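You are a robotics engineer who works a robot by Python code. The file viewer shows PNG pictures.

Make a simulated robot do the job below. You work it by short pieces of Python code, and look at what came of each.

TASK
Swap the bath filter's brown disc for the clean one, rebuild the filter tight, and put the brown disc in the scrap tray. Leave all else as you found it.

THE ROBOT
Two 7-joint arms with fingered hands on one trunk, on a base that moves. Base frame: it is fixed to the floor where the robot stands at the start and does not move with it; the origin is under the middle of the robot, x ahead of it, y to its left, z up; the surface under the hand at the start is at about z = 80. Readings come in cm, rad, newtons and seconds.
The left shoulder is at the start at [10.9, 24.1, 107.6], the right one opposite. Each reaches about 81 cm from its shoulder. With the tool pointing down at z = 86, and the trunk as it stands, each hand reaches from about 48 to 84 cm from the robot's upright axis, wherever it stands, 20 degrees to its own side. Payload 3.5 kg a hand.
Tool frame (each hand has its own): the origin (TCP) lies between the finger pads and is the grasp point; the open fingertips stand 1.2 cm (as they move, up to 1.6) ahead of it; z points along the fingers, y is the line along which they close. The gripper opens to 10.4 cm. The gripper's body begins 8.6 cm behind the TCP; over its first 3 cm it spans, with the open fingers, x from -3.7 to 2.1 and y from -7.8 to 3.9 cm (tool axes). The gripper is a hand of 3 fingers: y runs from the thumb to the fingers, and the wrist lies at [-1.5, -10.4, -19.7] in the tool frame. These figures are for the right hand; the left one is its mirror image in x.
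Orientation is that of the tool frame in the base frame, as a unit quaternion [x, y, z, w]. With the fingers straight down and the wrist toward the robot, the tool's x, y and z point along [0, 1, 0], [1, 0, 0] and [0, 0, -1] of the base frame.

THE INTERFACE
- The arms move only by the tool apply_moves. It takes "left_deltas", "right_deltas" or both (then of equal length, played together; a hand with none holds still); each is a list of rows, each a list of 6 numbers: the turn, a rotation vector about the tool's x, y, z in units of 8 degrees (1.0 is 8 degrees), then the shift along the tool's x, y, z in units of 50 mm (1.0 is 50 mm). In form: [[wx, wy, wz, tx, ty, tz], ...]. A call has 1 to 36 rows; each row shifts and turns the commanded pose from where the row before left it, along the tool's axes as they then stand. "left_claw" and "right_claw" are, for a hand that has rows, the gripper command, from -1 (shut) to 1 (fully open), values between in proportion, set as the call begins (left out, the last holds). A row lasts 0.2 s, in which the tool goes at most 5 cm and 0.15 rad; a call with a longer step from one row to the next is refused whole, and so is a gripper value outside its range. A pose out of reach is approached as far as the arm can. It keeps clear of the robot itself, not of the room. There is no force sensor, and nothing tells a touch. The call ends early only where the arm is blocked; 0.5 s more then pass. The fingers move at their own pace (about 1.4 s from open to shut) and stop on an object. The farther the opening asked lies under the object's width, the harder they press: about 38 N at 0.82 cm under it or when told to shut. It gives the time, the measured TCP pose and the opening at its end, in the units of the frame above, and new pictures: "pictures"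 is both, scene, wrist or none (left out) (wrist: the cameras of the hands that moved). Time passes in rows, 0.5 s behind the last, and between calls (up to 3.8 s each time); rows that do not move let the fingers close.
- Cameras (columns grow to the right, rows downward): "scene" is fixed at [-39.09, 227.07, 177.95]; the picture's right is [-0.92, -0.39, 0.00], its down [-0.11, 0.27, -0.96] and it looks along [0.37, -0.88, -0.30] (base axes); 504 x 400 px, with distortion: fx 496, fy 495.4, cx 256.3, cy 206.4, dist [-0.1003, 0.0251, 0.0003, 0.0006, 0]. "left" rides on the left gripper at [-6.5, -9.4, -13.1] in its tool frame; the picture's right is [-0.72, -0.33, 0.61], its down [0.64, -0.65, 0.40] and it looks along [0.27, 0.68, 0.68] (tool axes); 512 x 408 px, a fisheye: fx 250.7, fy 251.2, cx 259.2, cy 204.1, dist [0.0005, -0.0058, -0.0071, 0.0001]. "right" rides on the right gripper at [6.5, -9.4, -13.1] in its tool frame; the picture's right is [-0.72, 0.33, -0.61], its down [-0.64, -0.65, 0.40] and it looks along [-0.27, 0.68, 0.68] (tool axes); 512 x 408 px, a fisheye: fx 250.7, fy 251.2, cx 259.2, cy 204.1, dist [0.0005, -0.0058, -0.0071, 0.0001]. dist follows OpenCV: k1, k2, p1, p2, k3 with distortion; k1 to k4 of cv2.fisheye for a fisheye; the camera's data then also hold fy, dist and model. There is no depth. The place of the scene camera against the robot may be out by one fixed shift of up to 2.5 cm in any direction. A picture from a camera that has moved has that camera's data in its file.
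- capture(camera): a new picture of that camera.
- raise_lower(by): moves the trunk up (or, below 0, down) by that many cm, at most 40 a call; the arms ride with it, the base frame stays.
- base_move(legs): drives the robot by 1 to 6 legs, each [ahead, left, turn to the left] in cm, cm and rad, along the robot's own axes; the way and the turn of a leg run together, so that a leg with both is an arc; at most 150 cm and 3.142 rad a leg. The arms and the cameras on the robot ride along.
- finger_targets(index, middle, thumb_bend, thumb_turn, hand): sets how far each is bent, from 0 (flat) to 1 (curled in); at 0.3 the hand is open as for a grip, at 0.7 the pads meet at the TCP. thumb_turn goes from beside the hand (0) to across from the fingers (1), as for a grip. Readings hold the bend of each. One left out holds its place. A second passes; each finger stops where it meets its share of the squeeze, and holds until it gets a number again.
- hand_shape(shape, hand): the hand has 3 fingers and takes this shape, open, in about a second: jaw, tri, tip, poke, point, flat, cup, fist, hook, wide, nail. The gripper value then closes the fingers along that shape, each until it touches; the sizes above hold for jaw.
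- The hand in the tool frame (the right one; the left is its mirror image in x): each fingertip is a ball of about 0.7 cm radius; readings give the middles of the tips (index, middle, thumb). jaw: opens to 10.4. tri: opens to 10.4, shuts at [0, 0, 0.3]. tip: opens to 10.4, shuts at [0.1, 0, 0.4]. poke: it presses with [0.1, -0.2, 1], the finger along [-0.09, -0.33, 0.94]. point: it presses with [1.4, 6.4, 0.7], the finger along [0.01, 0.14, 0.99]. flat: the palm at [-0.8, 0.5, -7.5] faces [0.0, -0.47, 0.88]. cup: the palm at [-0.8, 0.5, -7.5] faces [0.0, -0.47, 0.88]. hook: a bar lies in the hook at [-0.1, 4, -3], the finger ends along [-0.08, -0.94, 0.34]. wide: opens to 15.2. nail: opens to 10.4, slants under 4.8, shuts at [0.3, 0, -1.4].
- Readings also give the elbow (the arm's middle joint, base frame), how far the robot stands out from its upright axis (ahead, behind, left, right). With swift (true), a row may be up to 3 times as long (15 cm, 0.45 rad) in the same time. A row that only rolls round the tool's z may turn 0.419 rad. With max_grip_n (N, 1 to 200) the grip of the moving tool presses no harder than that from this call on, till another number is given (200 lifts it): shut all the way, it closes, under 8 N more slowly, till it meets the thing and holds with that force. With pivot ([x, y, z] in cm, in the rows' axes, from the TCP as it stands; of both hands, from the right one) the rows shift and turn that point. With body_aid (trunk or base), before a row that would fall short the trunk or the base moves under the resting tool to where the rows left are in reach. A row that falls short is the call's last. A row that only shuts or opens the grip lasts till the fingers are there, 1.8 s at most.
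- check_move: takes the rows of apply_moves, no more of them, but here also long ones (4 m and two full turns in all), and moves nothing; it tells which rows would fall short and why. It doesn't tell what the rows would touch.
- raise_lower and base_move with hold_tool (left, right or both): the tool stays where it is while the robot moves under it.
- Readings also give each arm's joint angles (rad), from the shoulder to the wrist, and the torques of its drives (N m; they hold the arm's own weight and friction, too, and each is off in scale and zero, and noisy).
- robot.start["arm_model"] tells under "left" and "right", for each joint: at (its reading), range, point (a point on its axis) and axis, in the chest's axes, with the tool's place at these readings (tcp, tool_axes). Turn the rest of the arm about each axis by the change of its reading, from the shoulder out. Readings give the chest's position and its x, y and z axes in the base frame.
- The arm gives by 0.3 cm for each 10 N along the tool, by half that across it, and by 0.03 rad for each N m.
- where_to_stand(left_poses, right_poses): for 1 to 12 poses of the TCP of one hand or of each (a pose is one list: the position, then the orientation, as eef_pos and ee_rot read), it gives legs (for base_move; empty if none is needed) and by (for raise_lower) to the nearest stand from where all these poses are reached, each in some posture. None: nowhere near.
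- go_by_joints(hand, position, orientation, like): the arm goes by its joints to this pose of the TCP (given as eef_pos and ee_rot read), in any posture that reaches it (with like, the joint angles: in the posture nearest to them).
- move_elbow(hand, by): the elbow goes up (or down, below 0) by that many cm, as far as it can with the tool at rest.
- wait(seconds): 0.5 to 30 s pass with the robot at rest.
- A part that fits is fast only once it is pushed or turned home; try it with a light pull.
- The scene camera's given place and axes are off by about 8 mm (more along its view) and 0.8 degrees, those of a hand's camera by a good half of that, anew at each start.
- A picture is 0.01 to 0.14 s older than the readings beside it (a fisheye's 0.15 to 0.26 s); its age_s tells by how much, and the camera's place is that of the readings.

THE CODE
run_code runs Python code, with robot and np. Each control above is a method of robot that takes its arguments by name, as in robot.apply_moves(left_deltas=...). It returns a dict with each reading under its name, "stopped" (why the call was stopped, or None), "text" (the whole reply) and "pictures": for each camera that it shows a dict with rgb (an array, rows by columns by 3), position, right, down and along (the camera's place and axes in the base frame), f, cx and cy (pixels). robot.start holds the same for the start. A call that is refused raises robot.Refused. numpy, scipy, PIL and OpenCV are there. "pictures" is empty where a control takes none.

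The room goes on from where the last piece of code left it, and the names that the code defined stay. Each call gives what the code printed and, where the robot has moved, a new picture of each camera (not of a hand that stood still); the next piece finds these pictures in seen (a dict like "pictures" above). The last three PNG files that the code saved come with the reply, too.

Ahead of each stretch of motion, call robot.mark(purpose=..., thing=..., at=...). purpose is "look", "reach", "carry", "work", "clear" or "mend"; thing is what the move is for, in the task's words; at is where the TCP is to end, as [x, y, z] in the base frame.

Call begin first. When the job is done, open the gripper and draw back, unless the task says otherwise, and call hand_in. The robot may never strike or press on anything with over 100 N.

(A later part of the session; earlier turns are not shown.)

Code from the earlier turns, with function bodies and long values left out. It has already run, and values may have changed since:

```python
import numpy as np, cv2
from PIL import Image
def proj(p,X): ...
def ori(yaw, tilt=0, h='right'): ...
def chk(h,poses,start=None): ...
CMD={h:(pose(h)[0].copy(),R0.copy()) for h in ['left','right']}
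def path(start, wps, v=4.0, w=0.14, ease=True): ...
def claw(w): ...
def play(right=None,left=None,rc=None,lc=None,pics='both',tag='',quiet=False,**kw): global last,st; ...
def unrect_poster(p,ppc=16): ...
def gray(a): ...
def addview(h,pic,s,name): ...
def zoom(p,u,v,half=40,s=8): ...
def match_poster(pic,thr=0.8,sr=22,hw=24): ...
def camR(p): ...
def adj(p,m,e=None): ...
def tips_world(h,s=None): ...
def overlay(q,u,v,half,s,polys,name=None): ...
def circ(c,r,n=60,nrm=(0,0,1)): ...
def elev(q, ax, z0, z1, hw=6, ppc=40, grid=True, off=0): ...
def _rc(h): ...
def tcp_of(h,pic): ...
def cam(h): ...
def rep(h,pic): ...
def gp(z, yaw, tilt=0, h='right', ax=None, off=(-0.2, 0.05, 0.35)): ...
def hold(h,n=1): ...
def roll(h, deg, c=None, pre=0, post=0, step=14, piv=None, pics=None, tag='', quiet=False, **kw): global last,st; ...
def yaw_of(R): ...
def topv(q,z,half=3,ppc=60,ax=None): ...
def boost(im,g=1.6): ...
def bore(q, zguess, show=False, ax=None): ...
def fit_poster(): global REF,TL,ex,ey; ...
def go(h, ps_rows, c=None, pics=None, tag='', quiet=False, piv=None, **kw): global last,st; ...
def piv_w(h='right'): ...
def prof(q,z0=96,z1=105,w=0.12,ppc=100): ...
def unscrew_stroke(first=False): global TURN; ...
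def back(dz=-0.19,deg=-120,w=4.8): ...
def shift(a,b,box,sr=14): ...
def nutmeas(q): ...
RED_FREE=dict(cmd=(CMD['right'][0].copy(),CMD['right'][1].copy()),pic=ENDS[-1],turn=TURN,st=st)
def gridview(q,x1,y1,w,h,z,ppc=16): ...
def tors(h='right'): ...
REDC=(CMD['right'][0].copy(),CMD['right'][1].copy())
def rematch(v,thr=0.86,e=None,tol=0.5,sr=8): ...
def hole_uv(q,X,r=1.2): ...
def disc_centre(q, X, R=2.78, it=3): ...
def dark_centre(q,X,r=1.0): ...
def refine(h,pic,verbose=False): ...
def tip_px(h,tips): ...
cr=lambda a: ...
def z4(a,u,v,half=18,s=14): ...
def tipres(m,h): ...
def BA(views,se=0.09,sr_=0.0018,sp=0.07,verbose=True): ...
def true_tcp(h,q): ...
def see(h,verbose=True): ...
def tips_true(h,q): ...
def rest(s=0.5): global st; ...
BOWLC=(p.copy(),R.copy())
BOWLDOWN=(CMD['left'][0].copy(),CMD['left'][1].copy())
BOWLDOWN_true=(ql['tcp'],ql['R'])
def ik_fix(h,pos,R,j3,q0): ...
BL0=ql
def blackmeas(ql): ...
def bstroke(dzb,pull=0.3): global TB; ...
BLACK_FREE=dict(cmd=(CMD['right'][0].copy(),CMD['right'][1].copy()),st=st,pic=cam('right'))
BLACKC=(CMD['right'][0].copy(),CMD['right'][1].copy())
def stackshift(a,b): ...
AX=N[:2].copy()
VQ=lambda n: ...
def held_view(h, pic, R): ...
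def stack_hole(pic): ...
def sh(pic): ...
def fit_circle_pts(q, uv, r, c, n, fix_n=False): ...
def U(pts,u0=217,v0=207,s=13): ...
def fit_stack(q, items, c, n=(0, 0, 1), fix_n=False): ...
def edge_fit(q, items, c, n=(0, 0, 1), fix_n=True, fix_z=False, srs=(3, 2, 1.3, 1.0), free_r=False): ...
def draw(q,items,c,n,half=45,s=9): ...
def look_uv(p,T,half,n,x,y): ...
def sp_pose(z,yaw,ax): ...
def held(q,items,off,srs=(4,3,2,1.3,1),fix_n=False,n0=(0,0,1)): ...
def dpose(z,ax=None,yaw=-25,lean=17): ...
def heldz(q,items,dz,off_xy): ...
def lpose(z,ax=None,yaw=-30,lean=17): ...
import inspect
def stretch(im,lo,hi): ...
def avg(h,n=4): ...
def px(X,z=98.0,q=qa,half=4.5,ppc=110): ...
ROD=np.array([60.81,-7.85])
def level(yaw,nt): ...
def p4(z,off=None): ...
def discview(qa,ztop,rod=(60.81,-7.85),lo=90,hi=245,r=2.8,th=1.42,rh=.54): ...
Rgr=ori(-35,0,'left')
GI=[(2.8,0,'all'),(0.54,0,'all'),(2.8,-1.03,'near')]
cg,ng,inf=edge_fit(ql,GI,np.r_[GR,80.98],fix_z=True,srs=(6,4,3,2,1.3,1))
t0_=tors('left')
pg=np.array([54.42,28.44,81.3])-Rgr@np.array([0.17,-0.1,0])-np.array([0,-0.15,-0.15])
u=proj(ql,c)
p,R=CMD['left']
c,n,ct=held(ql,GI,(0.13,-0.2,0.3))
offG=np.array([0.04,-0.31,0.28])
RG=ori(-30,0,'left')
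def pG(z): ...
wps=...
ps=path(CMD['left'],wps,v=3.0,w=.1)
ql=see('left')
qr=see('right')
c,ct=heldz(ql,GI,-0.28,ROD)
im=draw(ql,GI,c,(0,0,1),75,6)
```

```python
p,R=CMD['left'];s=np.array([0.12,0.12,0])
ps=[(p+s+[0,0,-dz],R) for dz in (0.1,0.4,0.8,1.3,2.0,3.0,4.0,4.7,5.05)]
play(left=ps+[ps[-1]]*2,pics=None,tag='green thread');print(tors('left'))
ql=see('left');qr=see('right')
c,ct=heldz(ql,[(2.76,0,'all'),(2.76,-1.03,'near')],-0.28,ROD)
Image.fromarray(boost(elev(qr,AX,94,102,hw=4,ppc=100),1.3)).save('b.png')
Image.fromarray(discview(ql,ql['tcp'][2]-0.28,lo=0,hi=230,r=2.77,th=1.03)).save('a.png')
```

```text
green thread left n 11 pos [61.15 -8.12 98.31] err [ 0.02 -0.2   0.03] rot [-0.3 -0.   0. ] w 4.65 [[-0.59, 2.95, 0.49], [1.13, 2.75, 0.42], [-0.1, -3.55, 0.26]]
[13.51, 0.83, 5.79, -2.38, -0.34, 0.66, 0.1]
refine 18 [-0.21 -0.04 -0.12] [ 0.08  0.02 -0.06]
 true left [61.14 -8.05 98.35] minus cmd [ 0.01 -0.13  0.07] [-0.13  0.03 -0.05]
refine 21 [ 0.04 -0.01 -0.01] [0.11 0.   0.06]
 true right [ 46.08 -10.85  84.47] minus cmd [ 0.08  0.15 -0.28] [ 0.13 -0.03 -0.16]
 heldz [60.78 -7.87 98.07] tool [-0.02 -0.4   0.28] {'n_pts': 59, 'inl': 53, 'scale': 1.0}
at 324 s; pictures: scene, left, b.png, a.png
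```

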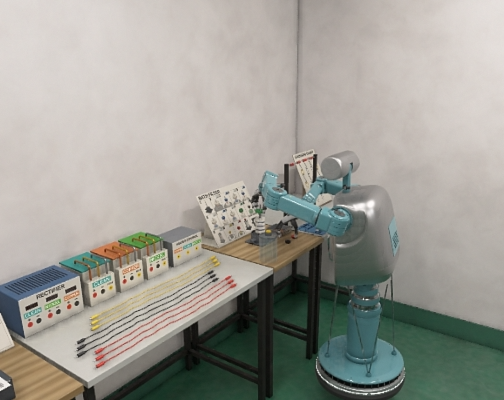

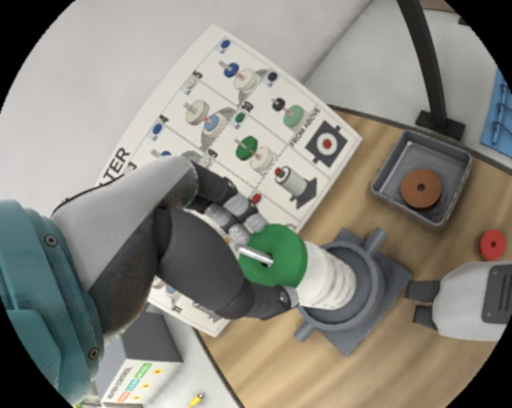

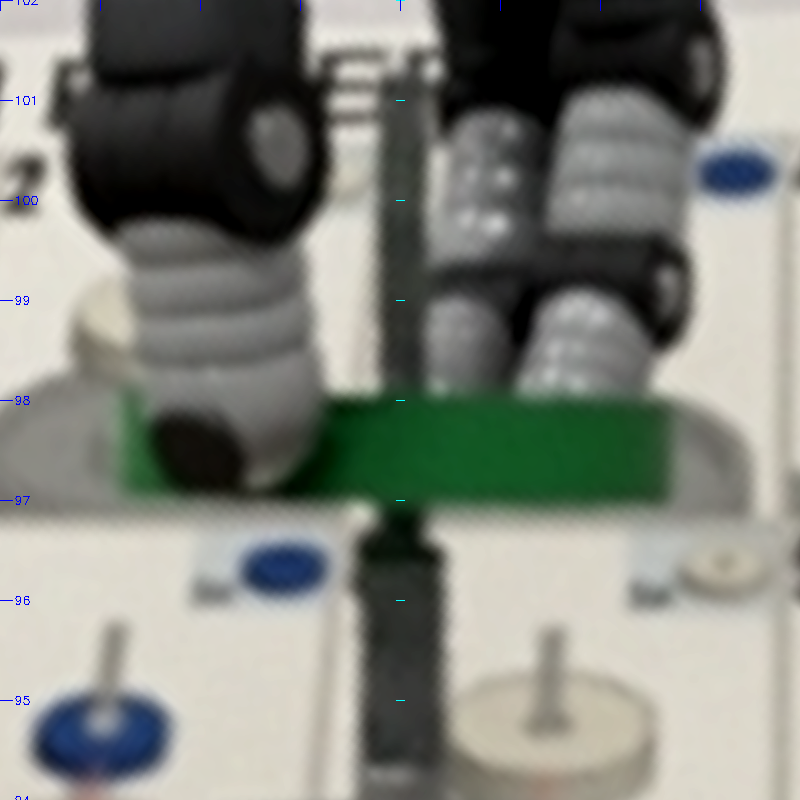

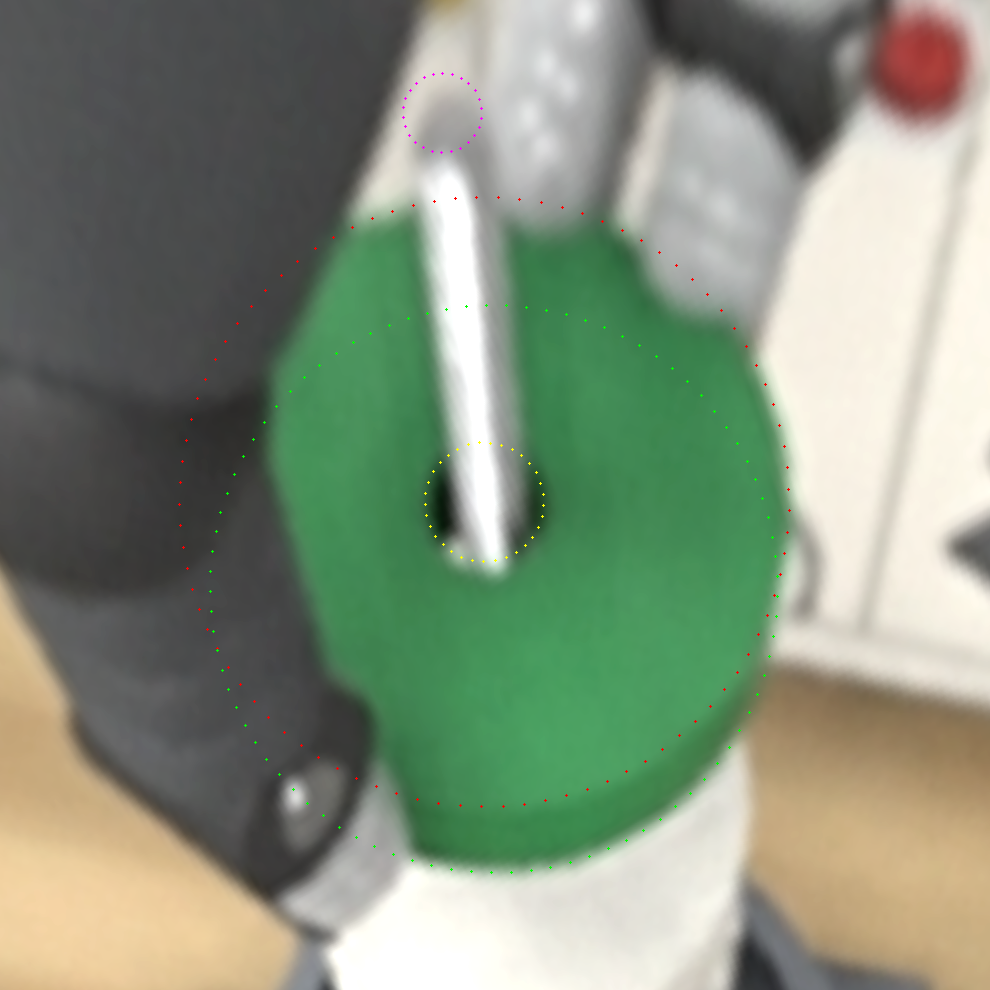

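```python
p,R=CMD['left'];s=np.array([0.0,-0.04,0])
ps=[(p+s+[0,0,-dz],R) for dz in (0.2,0.4,0.6,0.8,1.0)]
play(left=ps+[ps[-1]]*2,pics=None,tag='green step');print(tors('left'))
qr=see('right')
Image.fromarray(boost(elev(qr,AX,93,102,hw=4,ppc=80),1.3)).save('b.png')
```

```text
green step left n 7 pos [60.99 -8.13 97.29] err [-0.14 -0.17  0.01] rot [-0.3 -0.   0. ] w 4.65 [[-0.59, 2.95, 0.49], [1.13, 2.75, 0.42], [0.02, -3.45, 0.35]]
[13.38, 1.16, 6.08, -2.31, -0.37, 0.63, 0.08]
refine 21 [ 0.08 -0.01 -0.02] [0.11 0.02 0.06]
 true right [ 46.11 -10.84  84.44] minus cmd [ 0.11  0.16 -0.31] [ 0.13 -0.   -0.16]
at 326 s; pictures: scene, left, b.png
```

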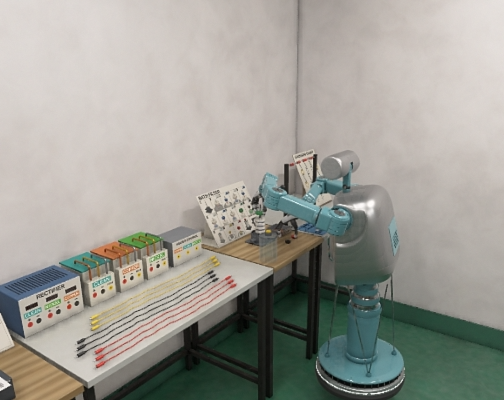

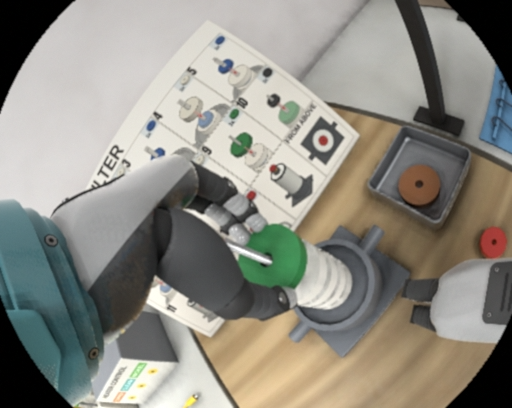

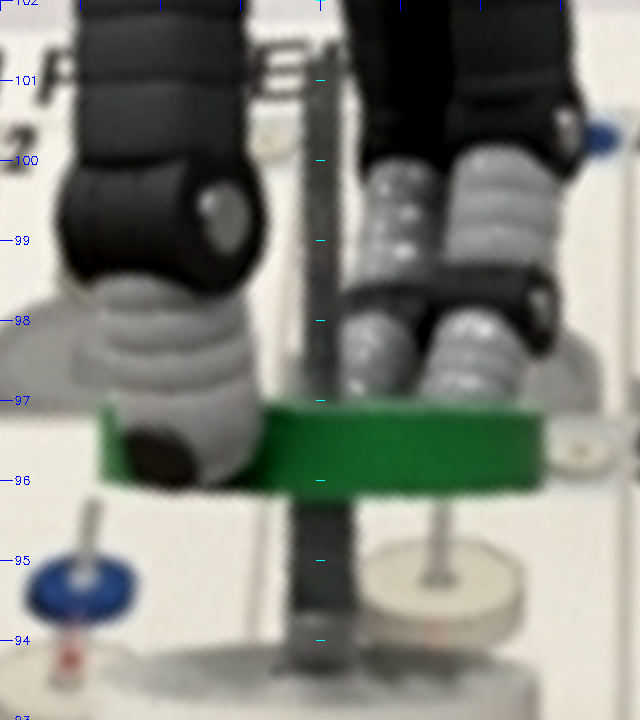

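```python
p,R=CMD['left']
ps=[(p+[0.02,0,-dz],R) for dz in (0.6,1.3,1.9,2.3)]
play(left=ps+[ps[-1]],pics=None,tag='green seat');print(tors('left'))
qr=see('right',False)
Image.fromarray(boost(elev(qr,AX,90,104,hw=6,ppc=55),1.3)).save('a.png')
print(BOWLDOWN,BOWLDOWN_true,BOWLC,BLACKC,REDC,BLACK_FREE,RED_FREE,sep='\n')
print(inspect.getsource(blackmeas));
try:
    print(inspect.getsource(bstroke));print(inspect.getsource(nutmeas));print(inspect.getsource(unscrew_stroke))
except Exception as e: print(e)
print(BL0['position'],BL0.get('tcp'),BL0.get('R'))
```

```text
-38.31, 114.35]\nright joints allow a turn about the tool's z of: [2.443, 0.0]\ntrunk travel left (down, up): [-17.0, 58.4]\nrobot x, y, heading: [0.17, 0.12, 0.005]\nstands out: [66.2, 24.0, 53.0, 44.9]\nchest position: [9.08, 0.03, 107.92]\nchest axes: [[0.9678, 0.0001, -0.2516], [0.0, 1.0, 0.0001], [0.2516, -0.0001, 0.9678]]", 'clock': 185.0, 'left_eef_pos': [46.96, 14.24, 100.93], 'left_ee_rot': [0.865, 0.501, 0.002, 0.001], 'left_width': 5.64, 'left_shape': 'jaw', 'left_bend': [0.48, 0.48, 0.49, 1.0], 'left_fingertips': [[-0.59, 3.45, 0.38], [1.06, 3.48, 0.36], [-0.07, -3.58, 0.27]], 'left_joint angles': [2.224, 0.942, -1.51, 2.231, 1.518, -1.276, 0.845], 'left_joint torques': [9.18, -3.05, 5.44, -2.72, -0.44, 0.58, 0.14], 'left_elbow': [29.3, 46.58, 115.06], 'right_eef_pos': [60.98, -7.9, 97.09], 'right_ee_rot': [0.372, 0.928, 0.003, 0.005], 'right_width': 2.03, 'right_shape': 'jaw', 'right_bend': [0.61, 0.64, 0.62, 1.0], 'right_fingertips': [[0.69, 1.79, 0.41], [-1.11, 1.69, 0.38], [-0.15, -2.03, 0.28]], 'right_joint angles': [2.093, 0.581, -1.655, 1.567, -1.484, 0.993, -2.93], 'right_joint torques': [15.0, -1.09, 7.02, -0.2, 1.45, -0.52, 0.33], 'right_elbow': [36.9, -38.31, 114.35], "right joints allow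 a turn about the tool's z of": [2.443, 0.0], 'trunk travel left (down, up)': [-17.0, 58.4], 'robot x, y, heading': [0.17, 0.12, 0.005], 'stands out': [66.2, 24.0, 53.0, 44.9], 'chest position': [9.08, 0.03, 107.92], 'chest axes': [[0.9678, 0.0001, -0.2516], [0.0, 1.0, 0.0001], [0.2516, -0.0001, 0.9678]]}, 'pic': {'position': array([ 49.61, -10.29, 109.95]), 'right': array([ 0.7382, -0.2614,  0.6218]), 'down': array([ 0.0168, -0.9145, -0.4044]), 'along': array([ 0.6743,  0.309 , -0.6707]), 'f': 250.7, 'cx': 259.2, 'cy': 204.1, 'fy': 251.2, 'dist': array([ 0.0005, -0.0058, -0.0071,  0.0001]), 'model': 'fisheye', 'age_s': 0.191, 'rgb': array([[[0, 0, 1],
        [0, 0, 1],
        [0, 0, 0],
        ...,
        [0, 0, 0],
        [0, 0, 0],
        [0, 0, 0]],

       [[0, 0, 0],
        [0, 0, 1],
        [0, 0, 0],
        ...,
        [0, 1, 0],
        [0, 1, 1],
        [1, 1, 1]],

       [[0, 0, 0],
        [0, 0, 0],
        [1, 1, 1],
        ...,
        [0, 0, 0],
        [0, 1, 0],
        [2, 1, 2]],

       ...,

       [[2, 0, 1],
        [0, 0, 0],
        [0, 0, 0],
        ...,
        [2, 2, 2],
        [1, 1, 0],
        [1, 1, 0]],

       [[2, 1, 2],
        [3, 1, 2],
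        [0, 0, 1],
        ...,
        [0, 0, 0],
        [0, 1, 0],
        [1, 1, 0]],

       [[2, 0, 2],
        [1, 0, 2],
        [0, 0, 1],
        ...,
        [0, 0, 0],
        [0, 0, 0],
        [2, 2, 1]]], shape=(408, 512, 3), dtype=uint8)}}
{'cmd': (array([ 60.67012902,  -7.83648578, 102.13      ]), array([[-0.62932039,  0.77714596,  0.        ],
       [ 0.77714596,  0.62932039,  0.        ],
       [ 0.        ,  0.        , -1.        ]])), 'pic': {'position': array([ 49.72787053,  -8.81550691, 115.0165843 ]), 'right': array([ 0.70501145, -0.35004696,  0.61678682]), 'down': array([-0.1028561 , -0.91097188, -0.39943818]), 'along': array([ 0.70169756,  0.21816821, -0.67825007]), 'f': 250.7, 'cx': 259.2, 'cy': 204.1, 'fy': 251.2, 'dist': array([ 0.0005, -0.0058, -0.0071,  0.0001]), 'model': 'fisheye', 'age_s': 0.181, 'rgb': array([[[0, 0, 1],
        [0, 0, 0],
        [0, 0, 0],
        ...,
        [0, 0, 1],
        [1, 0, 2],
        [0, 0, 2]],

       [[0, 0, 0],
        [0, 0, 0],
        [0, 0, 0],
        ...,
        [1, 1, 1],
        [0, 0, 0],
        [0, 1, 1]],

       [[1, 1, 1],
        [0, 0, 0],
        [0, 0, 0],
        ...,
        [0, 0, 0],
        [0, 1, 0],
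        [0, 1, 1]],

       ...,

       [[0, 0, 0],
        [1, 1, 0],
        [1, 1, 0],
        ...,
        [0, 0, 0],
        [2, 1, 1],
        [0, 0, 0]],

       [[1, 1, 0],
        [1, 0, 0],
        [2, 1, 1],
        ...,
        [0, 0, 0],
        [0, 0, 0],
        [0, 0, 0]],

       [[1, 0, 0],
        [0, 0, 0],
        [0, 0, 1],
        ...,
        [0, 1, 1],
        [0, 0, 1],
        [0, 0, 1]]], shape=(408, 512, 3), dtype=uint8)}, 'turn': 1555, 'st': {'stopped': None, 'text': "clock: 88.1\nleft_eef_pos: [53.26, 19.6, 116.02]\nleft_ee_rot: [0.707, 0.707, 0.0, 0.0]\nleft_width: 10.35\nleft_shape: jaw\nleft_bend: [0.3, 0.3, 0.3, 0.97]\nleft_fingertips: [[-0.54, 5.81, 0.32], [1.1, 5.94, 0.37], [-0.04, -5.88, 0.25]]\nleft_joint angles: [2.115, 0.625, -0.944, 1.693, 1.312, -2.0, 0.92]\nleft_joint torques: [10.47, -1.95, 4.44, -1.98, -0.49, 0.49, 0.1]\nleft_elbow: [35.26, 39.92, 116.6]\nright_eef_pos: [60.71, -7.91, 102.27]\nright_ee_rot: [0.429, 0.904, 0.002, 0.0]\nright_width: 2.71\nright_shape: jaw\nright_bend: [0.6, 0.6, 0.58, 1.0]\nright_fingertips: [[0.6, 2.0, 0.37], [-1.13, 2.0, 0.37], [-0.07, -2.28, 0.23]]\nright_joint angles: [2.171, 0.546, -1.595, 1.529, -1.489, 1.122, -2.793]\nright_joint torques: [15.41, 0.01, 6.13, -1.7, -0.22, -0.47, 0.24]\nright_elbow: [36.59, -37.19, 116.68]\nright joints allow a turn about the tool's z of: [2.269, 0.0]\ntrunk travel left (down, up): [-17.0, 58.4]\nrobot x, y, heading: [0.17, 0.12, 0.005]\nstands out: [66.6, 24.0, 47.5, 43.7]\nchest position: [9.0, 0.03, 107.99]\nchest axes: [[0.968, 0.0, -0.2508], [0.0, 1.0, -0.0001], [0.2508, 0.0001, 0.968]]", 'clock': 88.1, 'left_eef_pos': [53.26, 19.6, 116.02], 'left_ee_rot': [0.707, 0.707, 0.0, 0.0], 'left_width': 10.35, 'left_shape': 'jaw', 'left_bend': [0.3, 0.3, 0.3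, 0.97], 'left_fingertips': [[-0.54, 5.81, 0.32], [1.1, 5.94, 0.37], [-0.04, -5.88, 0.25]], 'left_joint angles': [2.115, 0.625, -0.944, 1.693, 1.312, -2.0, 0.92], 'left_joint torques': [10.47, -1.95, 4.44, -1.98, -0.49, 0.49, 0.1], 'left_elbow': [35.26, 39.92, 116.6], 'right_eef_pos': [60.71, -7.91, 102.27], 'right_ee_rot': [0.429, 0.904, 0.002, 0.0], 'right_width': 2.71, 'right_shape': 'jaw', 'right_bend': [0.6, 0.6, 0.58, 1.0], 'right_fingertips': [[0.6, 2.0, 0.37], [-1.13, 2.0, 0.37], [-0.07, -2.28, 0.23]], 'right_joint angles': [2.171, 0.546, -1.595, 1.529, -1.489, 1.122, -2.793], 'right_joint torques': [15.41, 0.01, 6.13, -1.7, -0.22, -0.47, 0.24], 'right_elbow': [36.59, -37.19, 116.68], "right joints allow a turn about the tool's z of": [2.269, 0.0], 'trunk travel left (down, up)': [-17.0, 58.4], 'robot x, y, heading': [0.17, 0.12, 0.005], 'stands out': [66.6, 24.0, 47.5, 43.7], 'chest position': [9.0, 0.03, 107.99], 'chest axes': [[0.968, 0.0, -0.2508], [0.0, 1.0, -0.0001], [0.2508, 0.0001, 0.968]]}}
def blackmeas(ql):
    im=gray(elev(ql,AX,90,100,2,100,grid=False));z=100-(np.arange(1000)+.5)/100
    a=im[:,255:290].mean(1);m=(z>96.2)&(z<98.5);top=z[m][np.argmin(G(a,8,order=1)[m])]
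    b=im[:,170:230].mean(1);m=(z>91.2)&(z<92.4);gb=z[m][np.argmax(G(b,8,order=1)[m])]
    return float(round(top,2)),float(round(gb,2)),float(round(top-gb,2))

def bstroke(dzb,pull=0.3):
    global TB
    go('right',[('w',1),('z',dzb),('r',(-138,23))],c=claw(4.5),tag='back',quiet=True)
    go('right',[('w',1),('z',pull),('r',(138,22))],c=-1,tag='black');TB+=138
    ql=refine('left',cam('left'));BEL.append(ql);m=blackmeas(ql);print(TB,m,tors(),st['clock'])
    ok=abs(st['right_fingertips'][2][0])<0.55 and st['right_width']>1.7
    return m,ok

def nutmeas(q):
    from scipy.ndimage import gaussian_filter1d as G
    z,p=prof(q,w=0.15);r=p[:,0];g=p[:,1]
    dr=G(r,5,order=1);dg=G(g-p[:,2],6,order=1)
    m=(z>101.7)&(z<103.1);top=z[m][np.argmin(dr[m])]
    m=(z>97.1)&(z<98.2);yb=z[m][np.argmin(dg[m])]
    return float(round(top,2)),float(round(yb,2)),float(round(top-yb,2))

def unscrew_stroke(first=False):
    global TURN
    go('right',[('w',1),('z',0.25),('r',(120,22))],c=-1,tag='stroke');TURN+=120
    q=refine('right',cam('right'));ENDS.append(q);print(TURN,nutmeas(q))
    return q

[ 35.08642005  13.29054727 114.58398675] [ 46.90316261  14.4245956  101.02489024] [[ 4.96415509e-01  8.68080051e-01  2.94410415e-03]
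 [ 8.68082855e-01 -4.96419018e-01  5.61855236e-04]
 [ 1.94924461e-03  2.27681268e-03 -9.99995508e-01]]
at 327 s; pictures: scene, left, a.png
```

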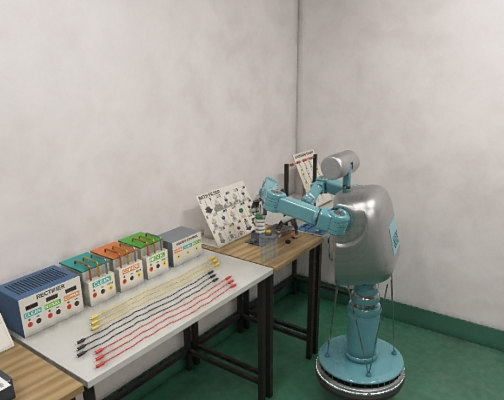

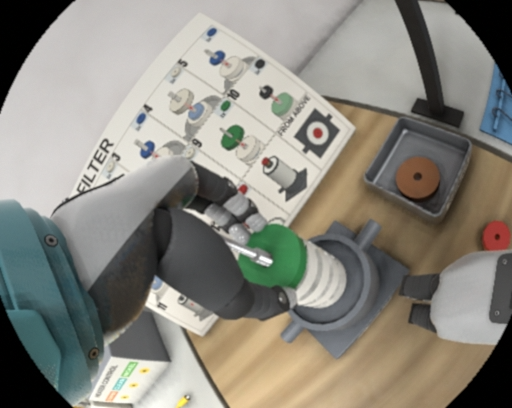

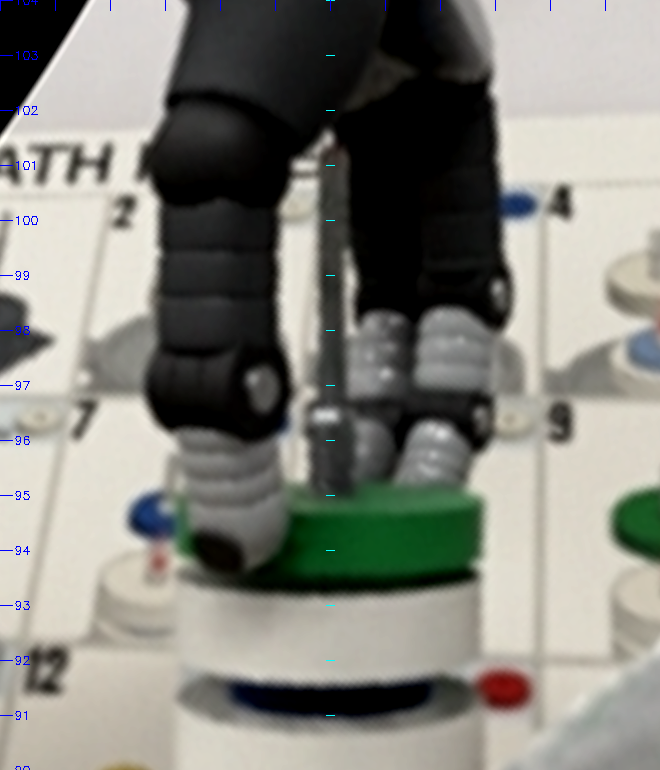

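```python
p,R=CMD['left']
play(left=[(p+[0,0,-0.2],R)],pics=None,tag='green seat2');print(tors('left'))
robot.mark(purpose='clear',thing='green plate, seated',at=[47,14.35,101])
play(left=hold('left',1),lc=claw(6.9),pics=None,tag='green open')
p,R=CMD['left']
wps=[(np.r_[p[:2],103.3],R),(np.array([57.5,-2,105.]),R),(np.array([46.95,14.42,101.]),R)]
ps=path(CMD['left'],wps,v=3.8)
play(left=ps+[ps[-1]]*2,pics=None,tag='left wait')
ql=see('left');qr=see('right')
Image.fromarray(np.hstack([boost(elev(qr,AX,84,104,hw=5,ppc=45),1.3),elev(ql,AX,84,104,hw=5,ppc=45),elev(BL0,AX,84,104,hw=5,ppc=45)])).save('a.png')
print(BOWLDOWN,BOWLDOWN_true,BOWLC,BLACKC,REDC,sep='\n')
Image.fromarray(boost(topv(qr,81.2,half=4,ppc=100,ax=(46,-11)),1.6)).save('b.png')
Image.fromarray(boost(qr['rgb'],1.3)).resize((1024,816),Image.LANCZOS).save('c.png')
```

```text
green seat2 left n 1 pos [60.96 -7.99 94.95] err [-0.19 -0.03  0.17] rot [-0.3 -0.   0. ] w 4.65 [[-0.59, 2.95, 0.49], [1.07, 2.86, 0.42], [0.01, -3.38, 0.22]]
[12.58, 0.65, 5.07, -1.7, -0.42, 0.45, 0.11]
green open left n 1 pos [61.06 -8.05 94.8 ] err [-0.09 -0.09  0.02] rot [-0.3 -0.   0. ] w 6.9 [[-0.61, 4.04, 0.46], [1.08, 4.14, 0.43], [0.02, -4.31, 0.28]]
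left wait left n 13 pos [ 47.03  14.16 101.07] err [ 0.08 -0.26  0.07] rot [-0.1 -0.1 -0.1] w 6.95 [[-0.61, 4.04, 0.46], [1.1, 4.2, 0.36], [0.02, -4.31, 0.28]]
refine 38 [ 0.    0.04 -0.05] [-0.06 -0.17 -0.02]
 true left [ 47.03  14.27 101.05] minus cmd [ 0.08 -0.15  0.05] [-0.07 -0.29 -0.04]
refine 29 [ 0.04 -0.02 -0.  ] [ 0.12 -0.01  0.09]
 true right [ 46.09 -10.86  84.47] minus cmd [ 0.09  0.14 -0.28] [ 0.15 -0.03 -0.15]
(array([47. , 14.3, 94.8]), array([[ 0.5      ,  0.8660254,  0.       ],
       [ 0.8660254, -0.5      ,  0.       ],
       [ 0.       ,  0.       , -1.       ]]))
(array([46.82992772, 14.39730705, 94.8454901 ]), array([[ 4.96531713e-01,  8.68005559e-01,  4.75466345e-03],
       [ 8.68016585e-01, -4.96534869e-01, -5.75243172e-04],
       [ 1.86154192e-03,  4.41275321e-03, -9.99988531e-01]]))
(array([60.72138904, -8.04311153, 99.1       ]), array([[ 0.5      ,  0.8660254,  0.       ],
       [ 0.8660254, -0.5      ,  0.       ],
       [ 0.       ,  0.       , -1.       ]]))
(array([ 46.  , -11.  ,  81.15]), array([[-0.20791169,  0.9781476 ,  0.        ],
       [ 0.9781476 ,  0.20791169,  0.        ],
       [ 0.        ,  0.        , -1.        ]]))
(array([ 45.  , -19.  ,  81.35]), array([[-0.17364818,  0.98480775,  0.        ],
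       [ 0.98480775,  0.17364818,  0.        ],
       [ 0.        ,  0.        , -1.        ]]))
at 331 s; pictures: scene, left, a.png, b.png, c.png
```

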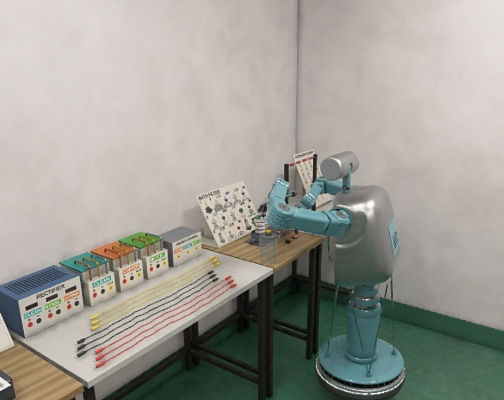

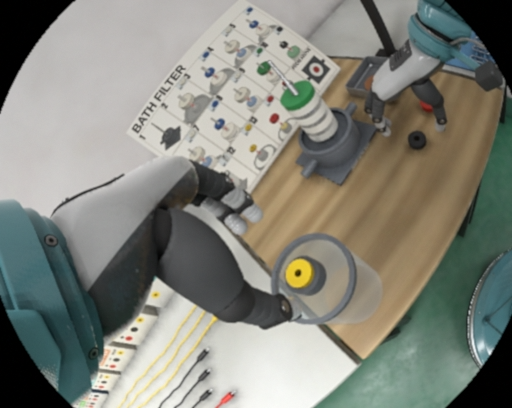

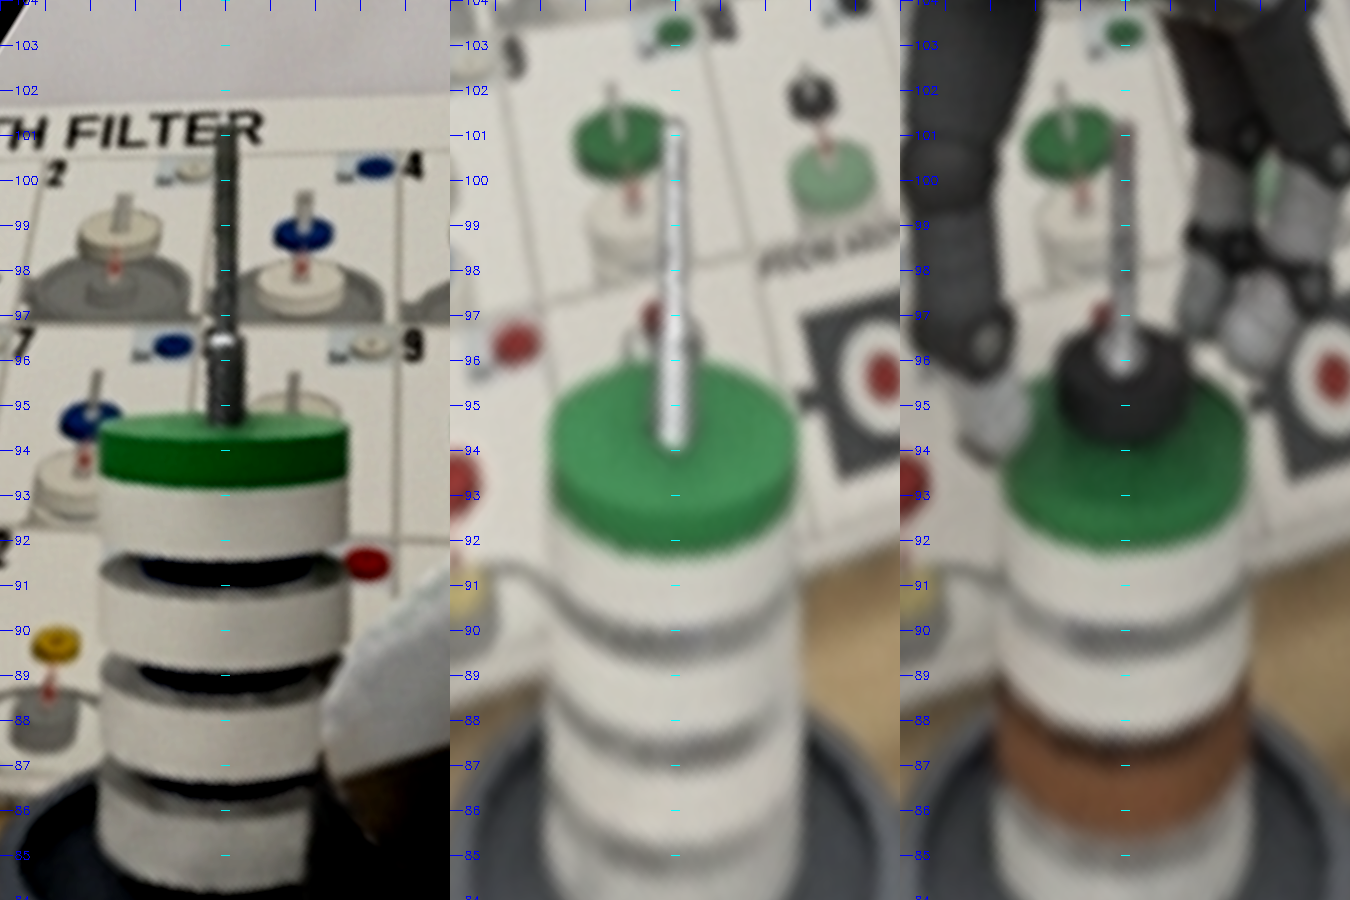

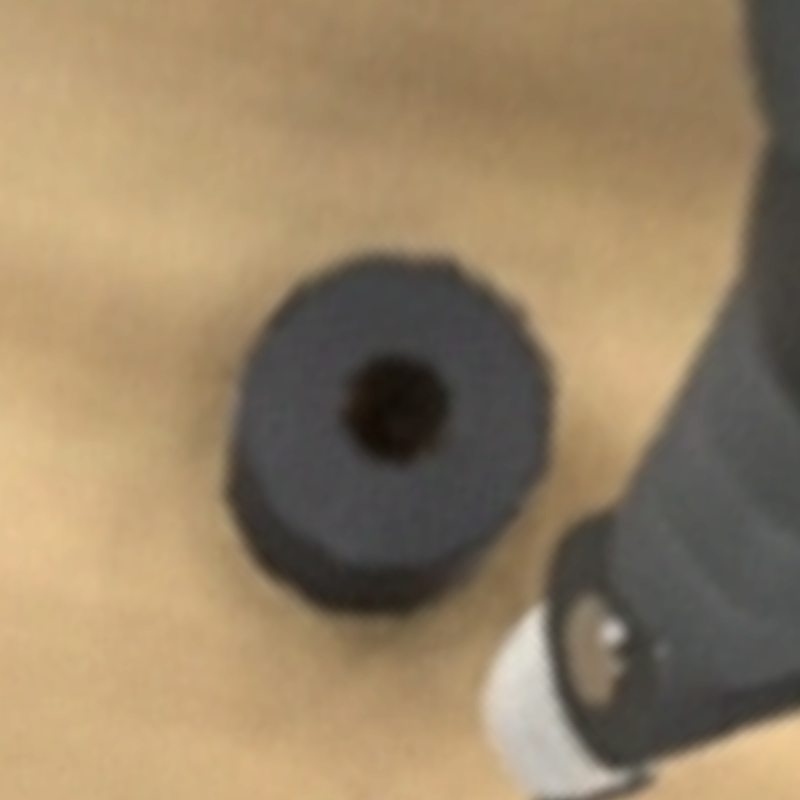

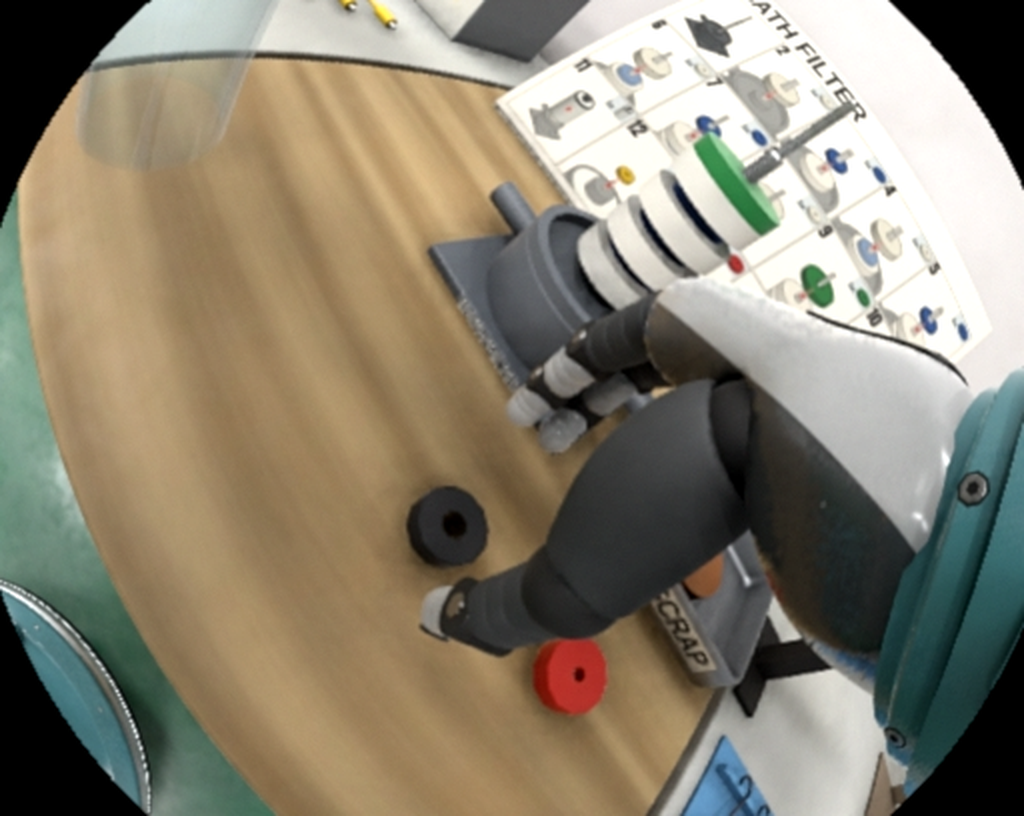

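```python
NB=[(1.52,0,'all'),(0.53,0,'all'),(1.52,-0.9,'near')]
cb,nb,inf=edge_fit(qr,NB,(45.76,-10.91,81.42),fix_z=True);print(cb,inf)
p,R=CMD['right']
pg=np.r_[cb[:2],81.42]-R@np.array([-0.18,-0.05,0])-np.array([0.08,0.12,0]);pg[2]=81.45
robot.mark(purpose='reach',thing='black nut',at=list(map(float,pg)))
ps=[(pg+[0,0,dz],R) for dz in (2.4,1.2,0.4,0)]
play(right=ps+[ps[-1]],rc=claw(4.8),pics=None,tag='black down');print(tors())
qr=see('right')
c,n,inf=edge_fit(qr,NB,cb,fix_z=True);print(c,inf,'tool',qr['R'].T@(c-qr['tcp']))
im=draw(qr,NB,c,n,60,7);(im if isinstance(im,Image.Image) else Image.fromarray(im)).save('a.png')
```

```text
[ 45.76766534 -10.89265994  81.42      ] {'n_pts': 154, 'inl': 123, 'scale': 1.0}
black down right n 5 pos [ 45.57 -10.95  81.29] err [-0.13 -0.12 -0.16] rot [ 0.2 -0.1 -0.1] w 4.7 [[0.61, 3.08, 0.33], [-1.2, 3.13, 0.44], [-0.02, -3.13, 0.27]]
[12.03, 0.33, 5.33, 0.07, -0.82, -0.12, 0.18]
refine 25 [-0.03 -0.07  0.01] [-0.02  0.01  0.06]
 true right [ 45.68 -10.82  81.3 ] minus cmd [-0.02  0.01 -0.15] [ 0.16 -0.06 -0.19]
[ 45.75389417 -10.83821959  81.42      ] {'n_pts': 147, 'inl': 118, 'scale': 1.0} tool [-0.03433513  0.07086904 -0.11848421]
at 333 s; pictures: scene, right, a.png
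```

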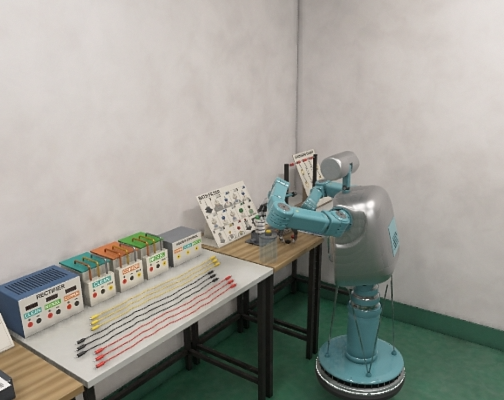

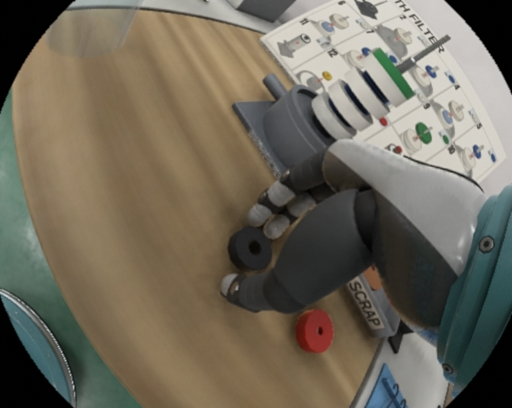

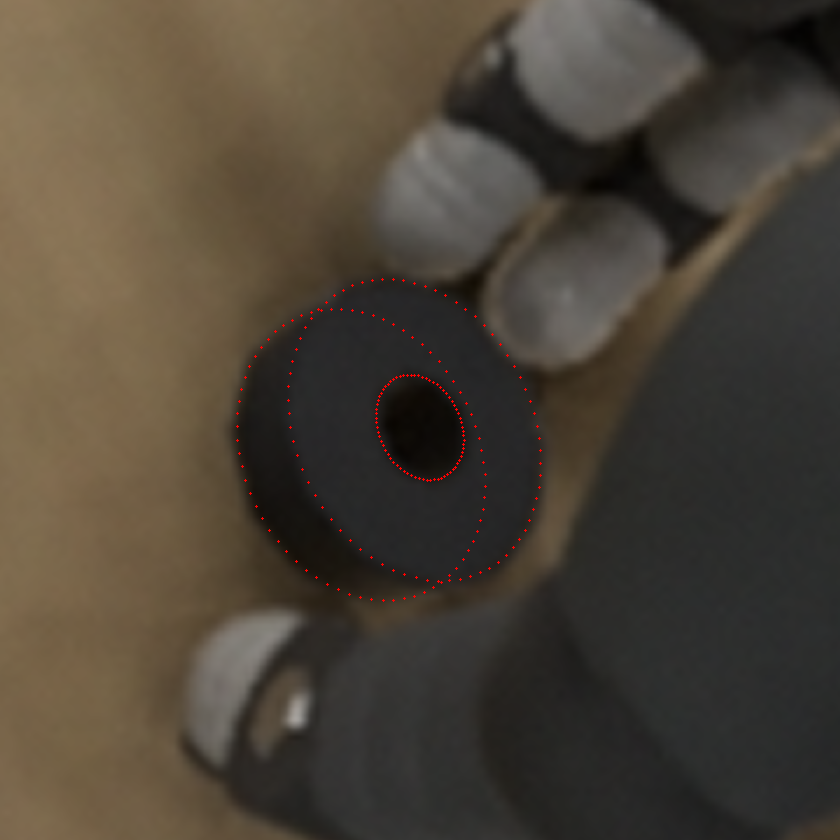

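```python
play(right=hold('right',1),rc=-1,pics=None,tag='black close',max_grip_n=18)
p,R=CMD['right']
robot.mark(purpose='carry',thing='black nut, onto the rod',at=[60.9,-7.9,96.7])
R46=ori(45)
offB=np.array([-0.15,-0.05,-0.12])
pT=np.r_[AX,103.5]-R46@offB
wps=[(p+[0,0,3],R),(np.array([50,-10.5,97.]),ori(28)),(np.array([56,-9,104.]),ori(40)),(pT+[-1,0,.6],R46),(pT,R46)]
print(chk('right',wps+[(pT-[0,0,7.5],R46)],CMD['right'])['text'])
ps=path(CMD['right'],wps,v=3.5,w=.12)
play(right=ps+[ps[-1]]*2,pics=None,tag='black over');print(tors())
qr=see('right');ql=see('left')
c,n,ct=held(qr,NB,offB)
c,ct=heldz(qr,NB,0.12,c[:2])
im=draw(qr,NB,c,(0,0,1),60,7);(im if isinstance(im,Image.Image) else Image.fromarray(im)).save('a.png')
Image.fromarray(elev(ql,AX,93,107,hw=5,ppc=60)).save('b.png')
```

```text
black close right n 1 pos [ 45.57 -10.95  81.29] err [-0.13 -0.12 -0.16] rot [ 0.2 -0.1 -0.1] w 2.33 [[0.64, 1.71, 0.38], [-1.12, 1.83, 0.4], [-0.08, -2.0, 0.29]]
every row is in reach
right fingertips at the last pose, as now bent (base frame): [[61.6, -6.2, 95.5], [62.9, -7.3, 95.5], [59.4, -9.3, 95.6]]
black over right n 12 pos [ 60.93  -7.71 103.41] err [0.13 0.09 0.03] rot [ 0.2 -0.1 -0.3] w 2.33 [[0.64, 1.71, 0.38], [-1.12, 1.83, 0.4], [-0.11, -1.94, 0.32]]
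[16.01, 0.95, 5.9, -0.79, -0.19, -0.65, 0.24]
refine 17 [ 0.14  0.06 -0.12] [0.05 0.12 0.22]
 true right [ 61.05  -7.67 103.38] minus cmd [ 0.24  0.13 -0.  ] [ 0.27  0.17 -0.26]
refine 32 [ 0.04  0.1  -0.11] [ 0.05 -0.02 -0.01]
 true left [ 47.02  14.34 100.96] minus cmd [ 0.07 -0.08 -0.04] [ 0.09 -0.08 -0.02]
 held [ 61.05  -7.98 103.68] tool [-0.22 -0.22 -0.3 ] n [0.019 0.019 1.   ] {'n_pts': 137, 'inl': 118, 'scale': 1.0}
 heldz [ 61.2   -7.96 103.5 ] tool [-0.31 -0.1  -0.12] {'n_pts': 132, 'inl': 112, 'scale': 1.0}
at 337 s; pictures: scene, right, a.png, b.png
```

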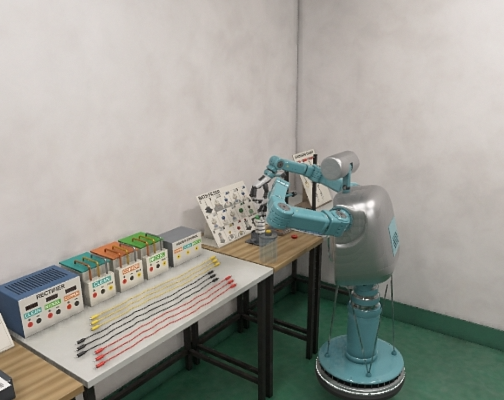

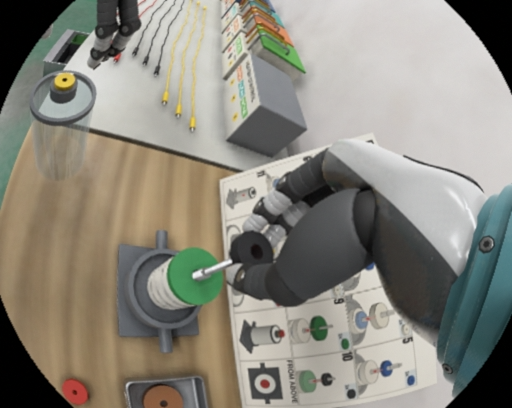

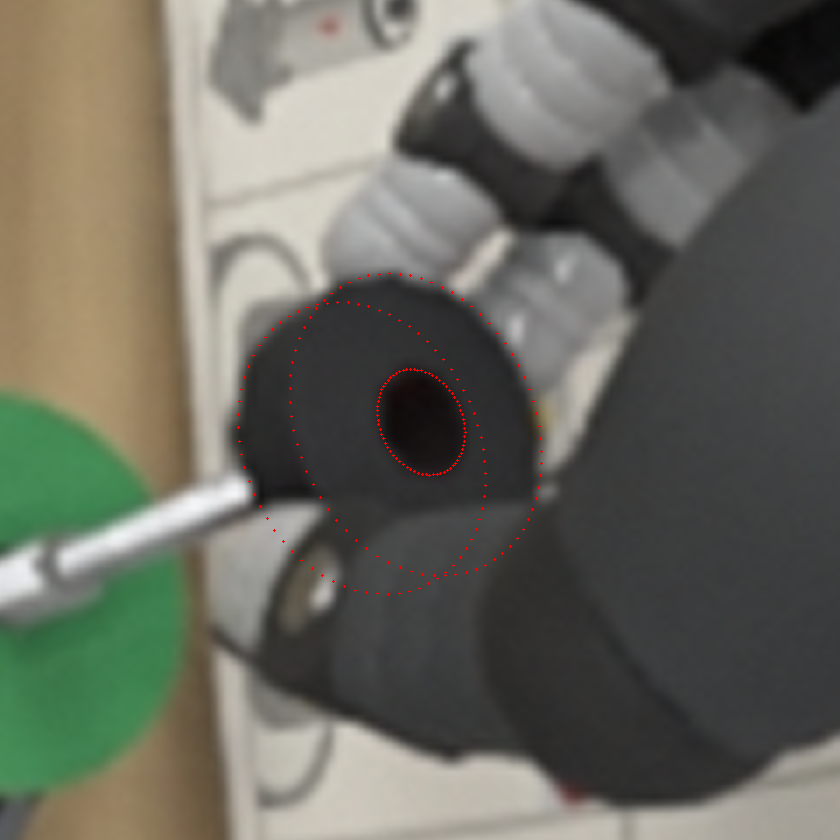

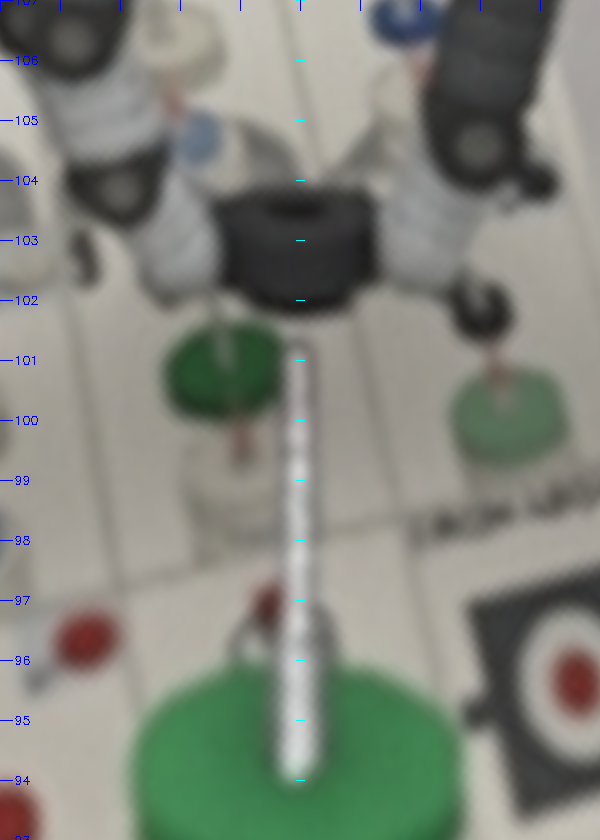

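```python
def lat(q):
    a=np.r_[AX,0]-q['position']*[1,1,0];a/=np.linalg.norm(a);return np.cross(a,[0,0,1.])[:2]
print(lat(ql),lat(qr))
def axview(q,z0,z1,hw=2.5,ppc=120,g=1.8):
    im=boost(elev(q,AX,z0,z1,hw,ppc,grid=False),g).copy()
    for y in range(0,im.shape[0],12): cv2.line(im,(int(hw*ppc),y),(int(hw*ppc),y+3),(255,0,0),1)
    for z in range(int(np.ceil(z0)),int(z1)+1):
        y=int((z1-z)*ppc);cv2.line(im,(0,y),(12,y),(0,0,255),1);cv2.putText(im,str(z),(14,y+4),0,.4,(0,0,255),1)
    return im
Image.fromarray(np.hstack([axview(ql,98,106),axview(qr,98,106)])).save('a.png')
```

```text
[-0.63644704 -0.7713204 ] [ 0.17528026 -0.98451858]
at 337 s; pictures: a.png
```

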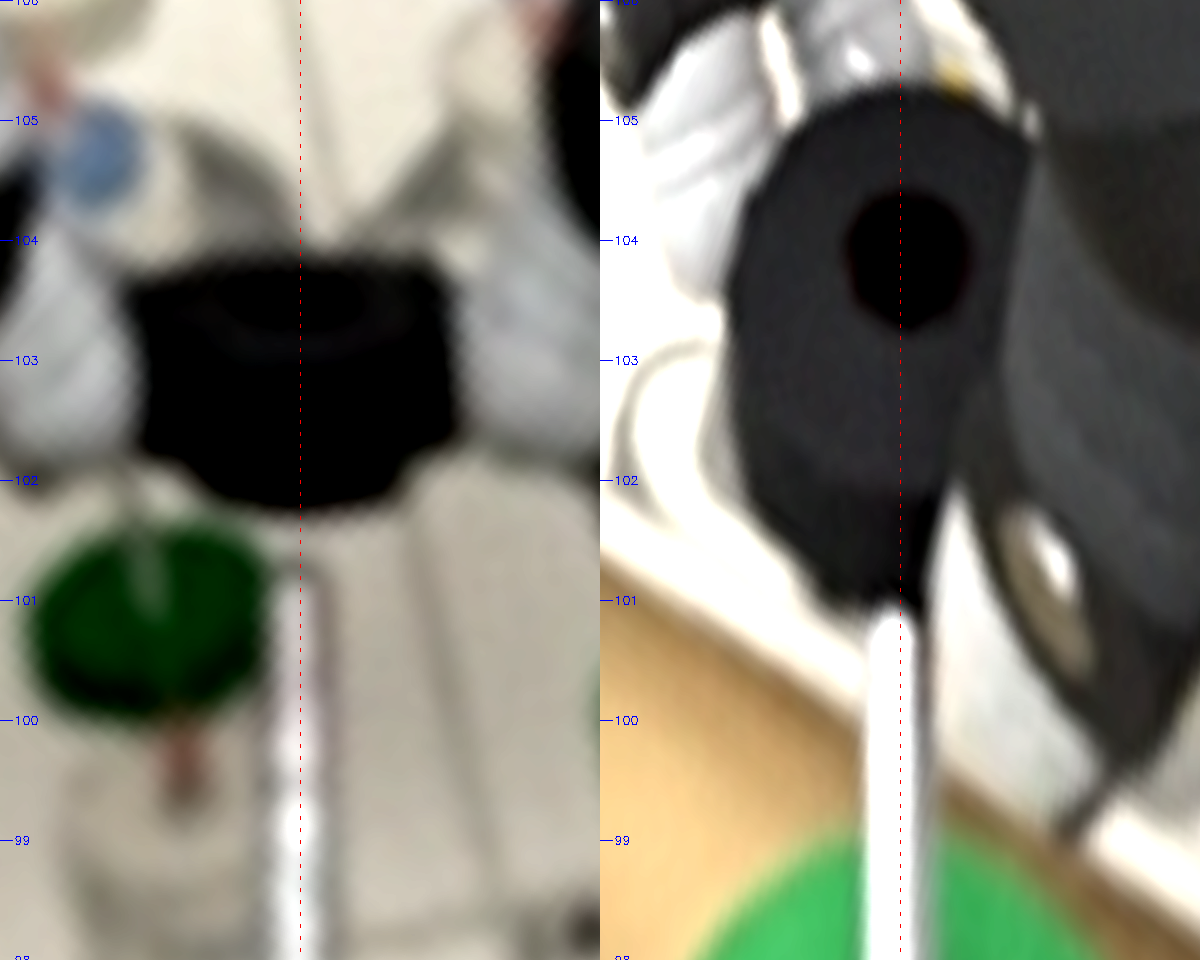

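```python
p,R=CMD['right'];s=np.array([-0.08,0.06,0])
ps=[(p+s+[0,0,-dz],R) for dz in (0.2,0.5,0.9,1.4,2.1,3.1,4.1,4.8,5.15)]
play(right=ps+[ps[-1]]*2,pics=None,tag='black thread');print(tors())
qr=see('right');ql=see('left')
c,ct=heldz(qr,[NB[0],NB[2]],0.12,AX)
Image.fromarray(np.hstack([axview(ql,93.5,102,g=1.3),axview(qr,93.5,102,g=1.5)])).save('a.png')
```

```text
black thread right n 11 pos [60.89 -7.85 98.1 ] err [ 0.17 -0.11 -0.13] rot [ 0.3  0.  -0. ] w 2.33 [[0.64, 1.71, 0.38], [-1.12, 1.83, 0.4], [-0.11, -1.94, 0.32]]
[16.41, -0.25, 6.53, -0.8, -0.07, -0.54, 0.19]
refine 14 [ 0.03 -0.01 -0.1 ] [ 0.06 -0.04  0.03]
 true right [60.9  -7.75 98.13] minus cmd [ 0.18 -0.   -0.1 ] [ 0.25 -0.08  0.02]
refine 29 [ 0.04  0.12 -0.07] [ 0.    0.   -0.02]
 true left [ 47.03  14.35 100.99] minus cmd [ 0.08 -0.07 -0.01] [ 0.04 -0.04 -0.03]
 heldz [61.03 -8.03 98.25] tool [-0.29 -0.11 -0.12] {'n_pts': 63, 'inl': 57, 'scale': 1.0}
at 339 s; pictures: scene, right, a.png
```

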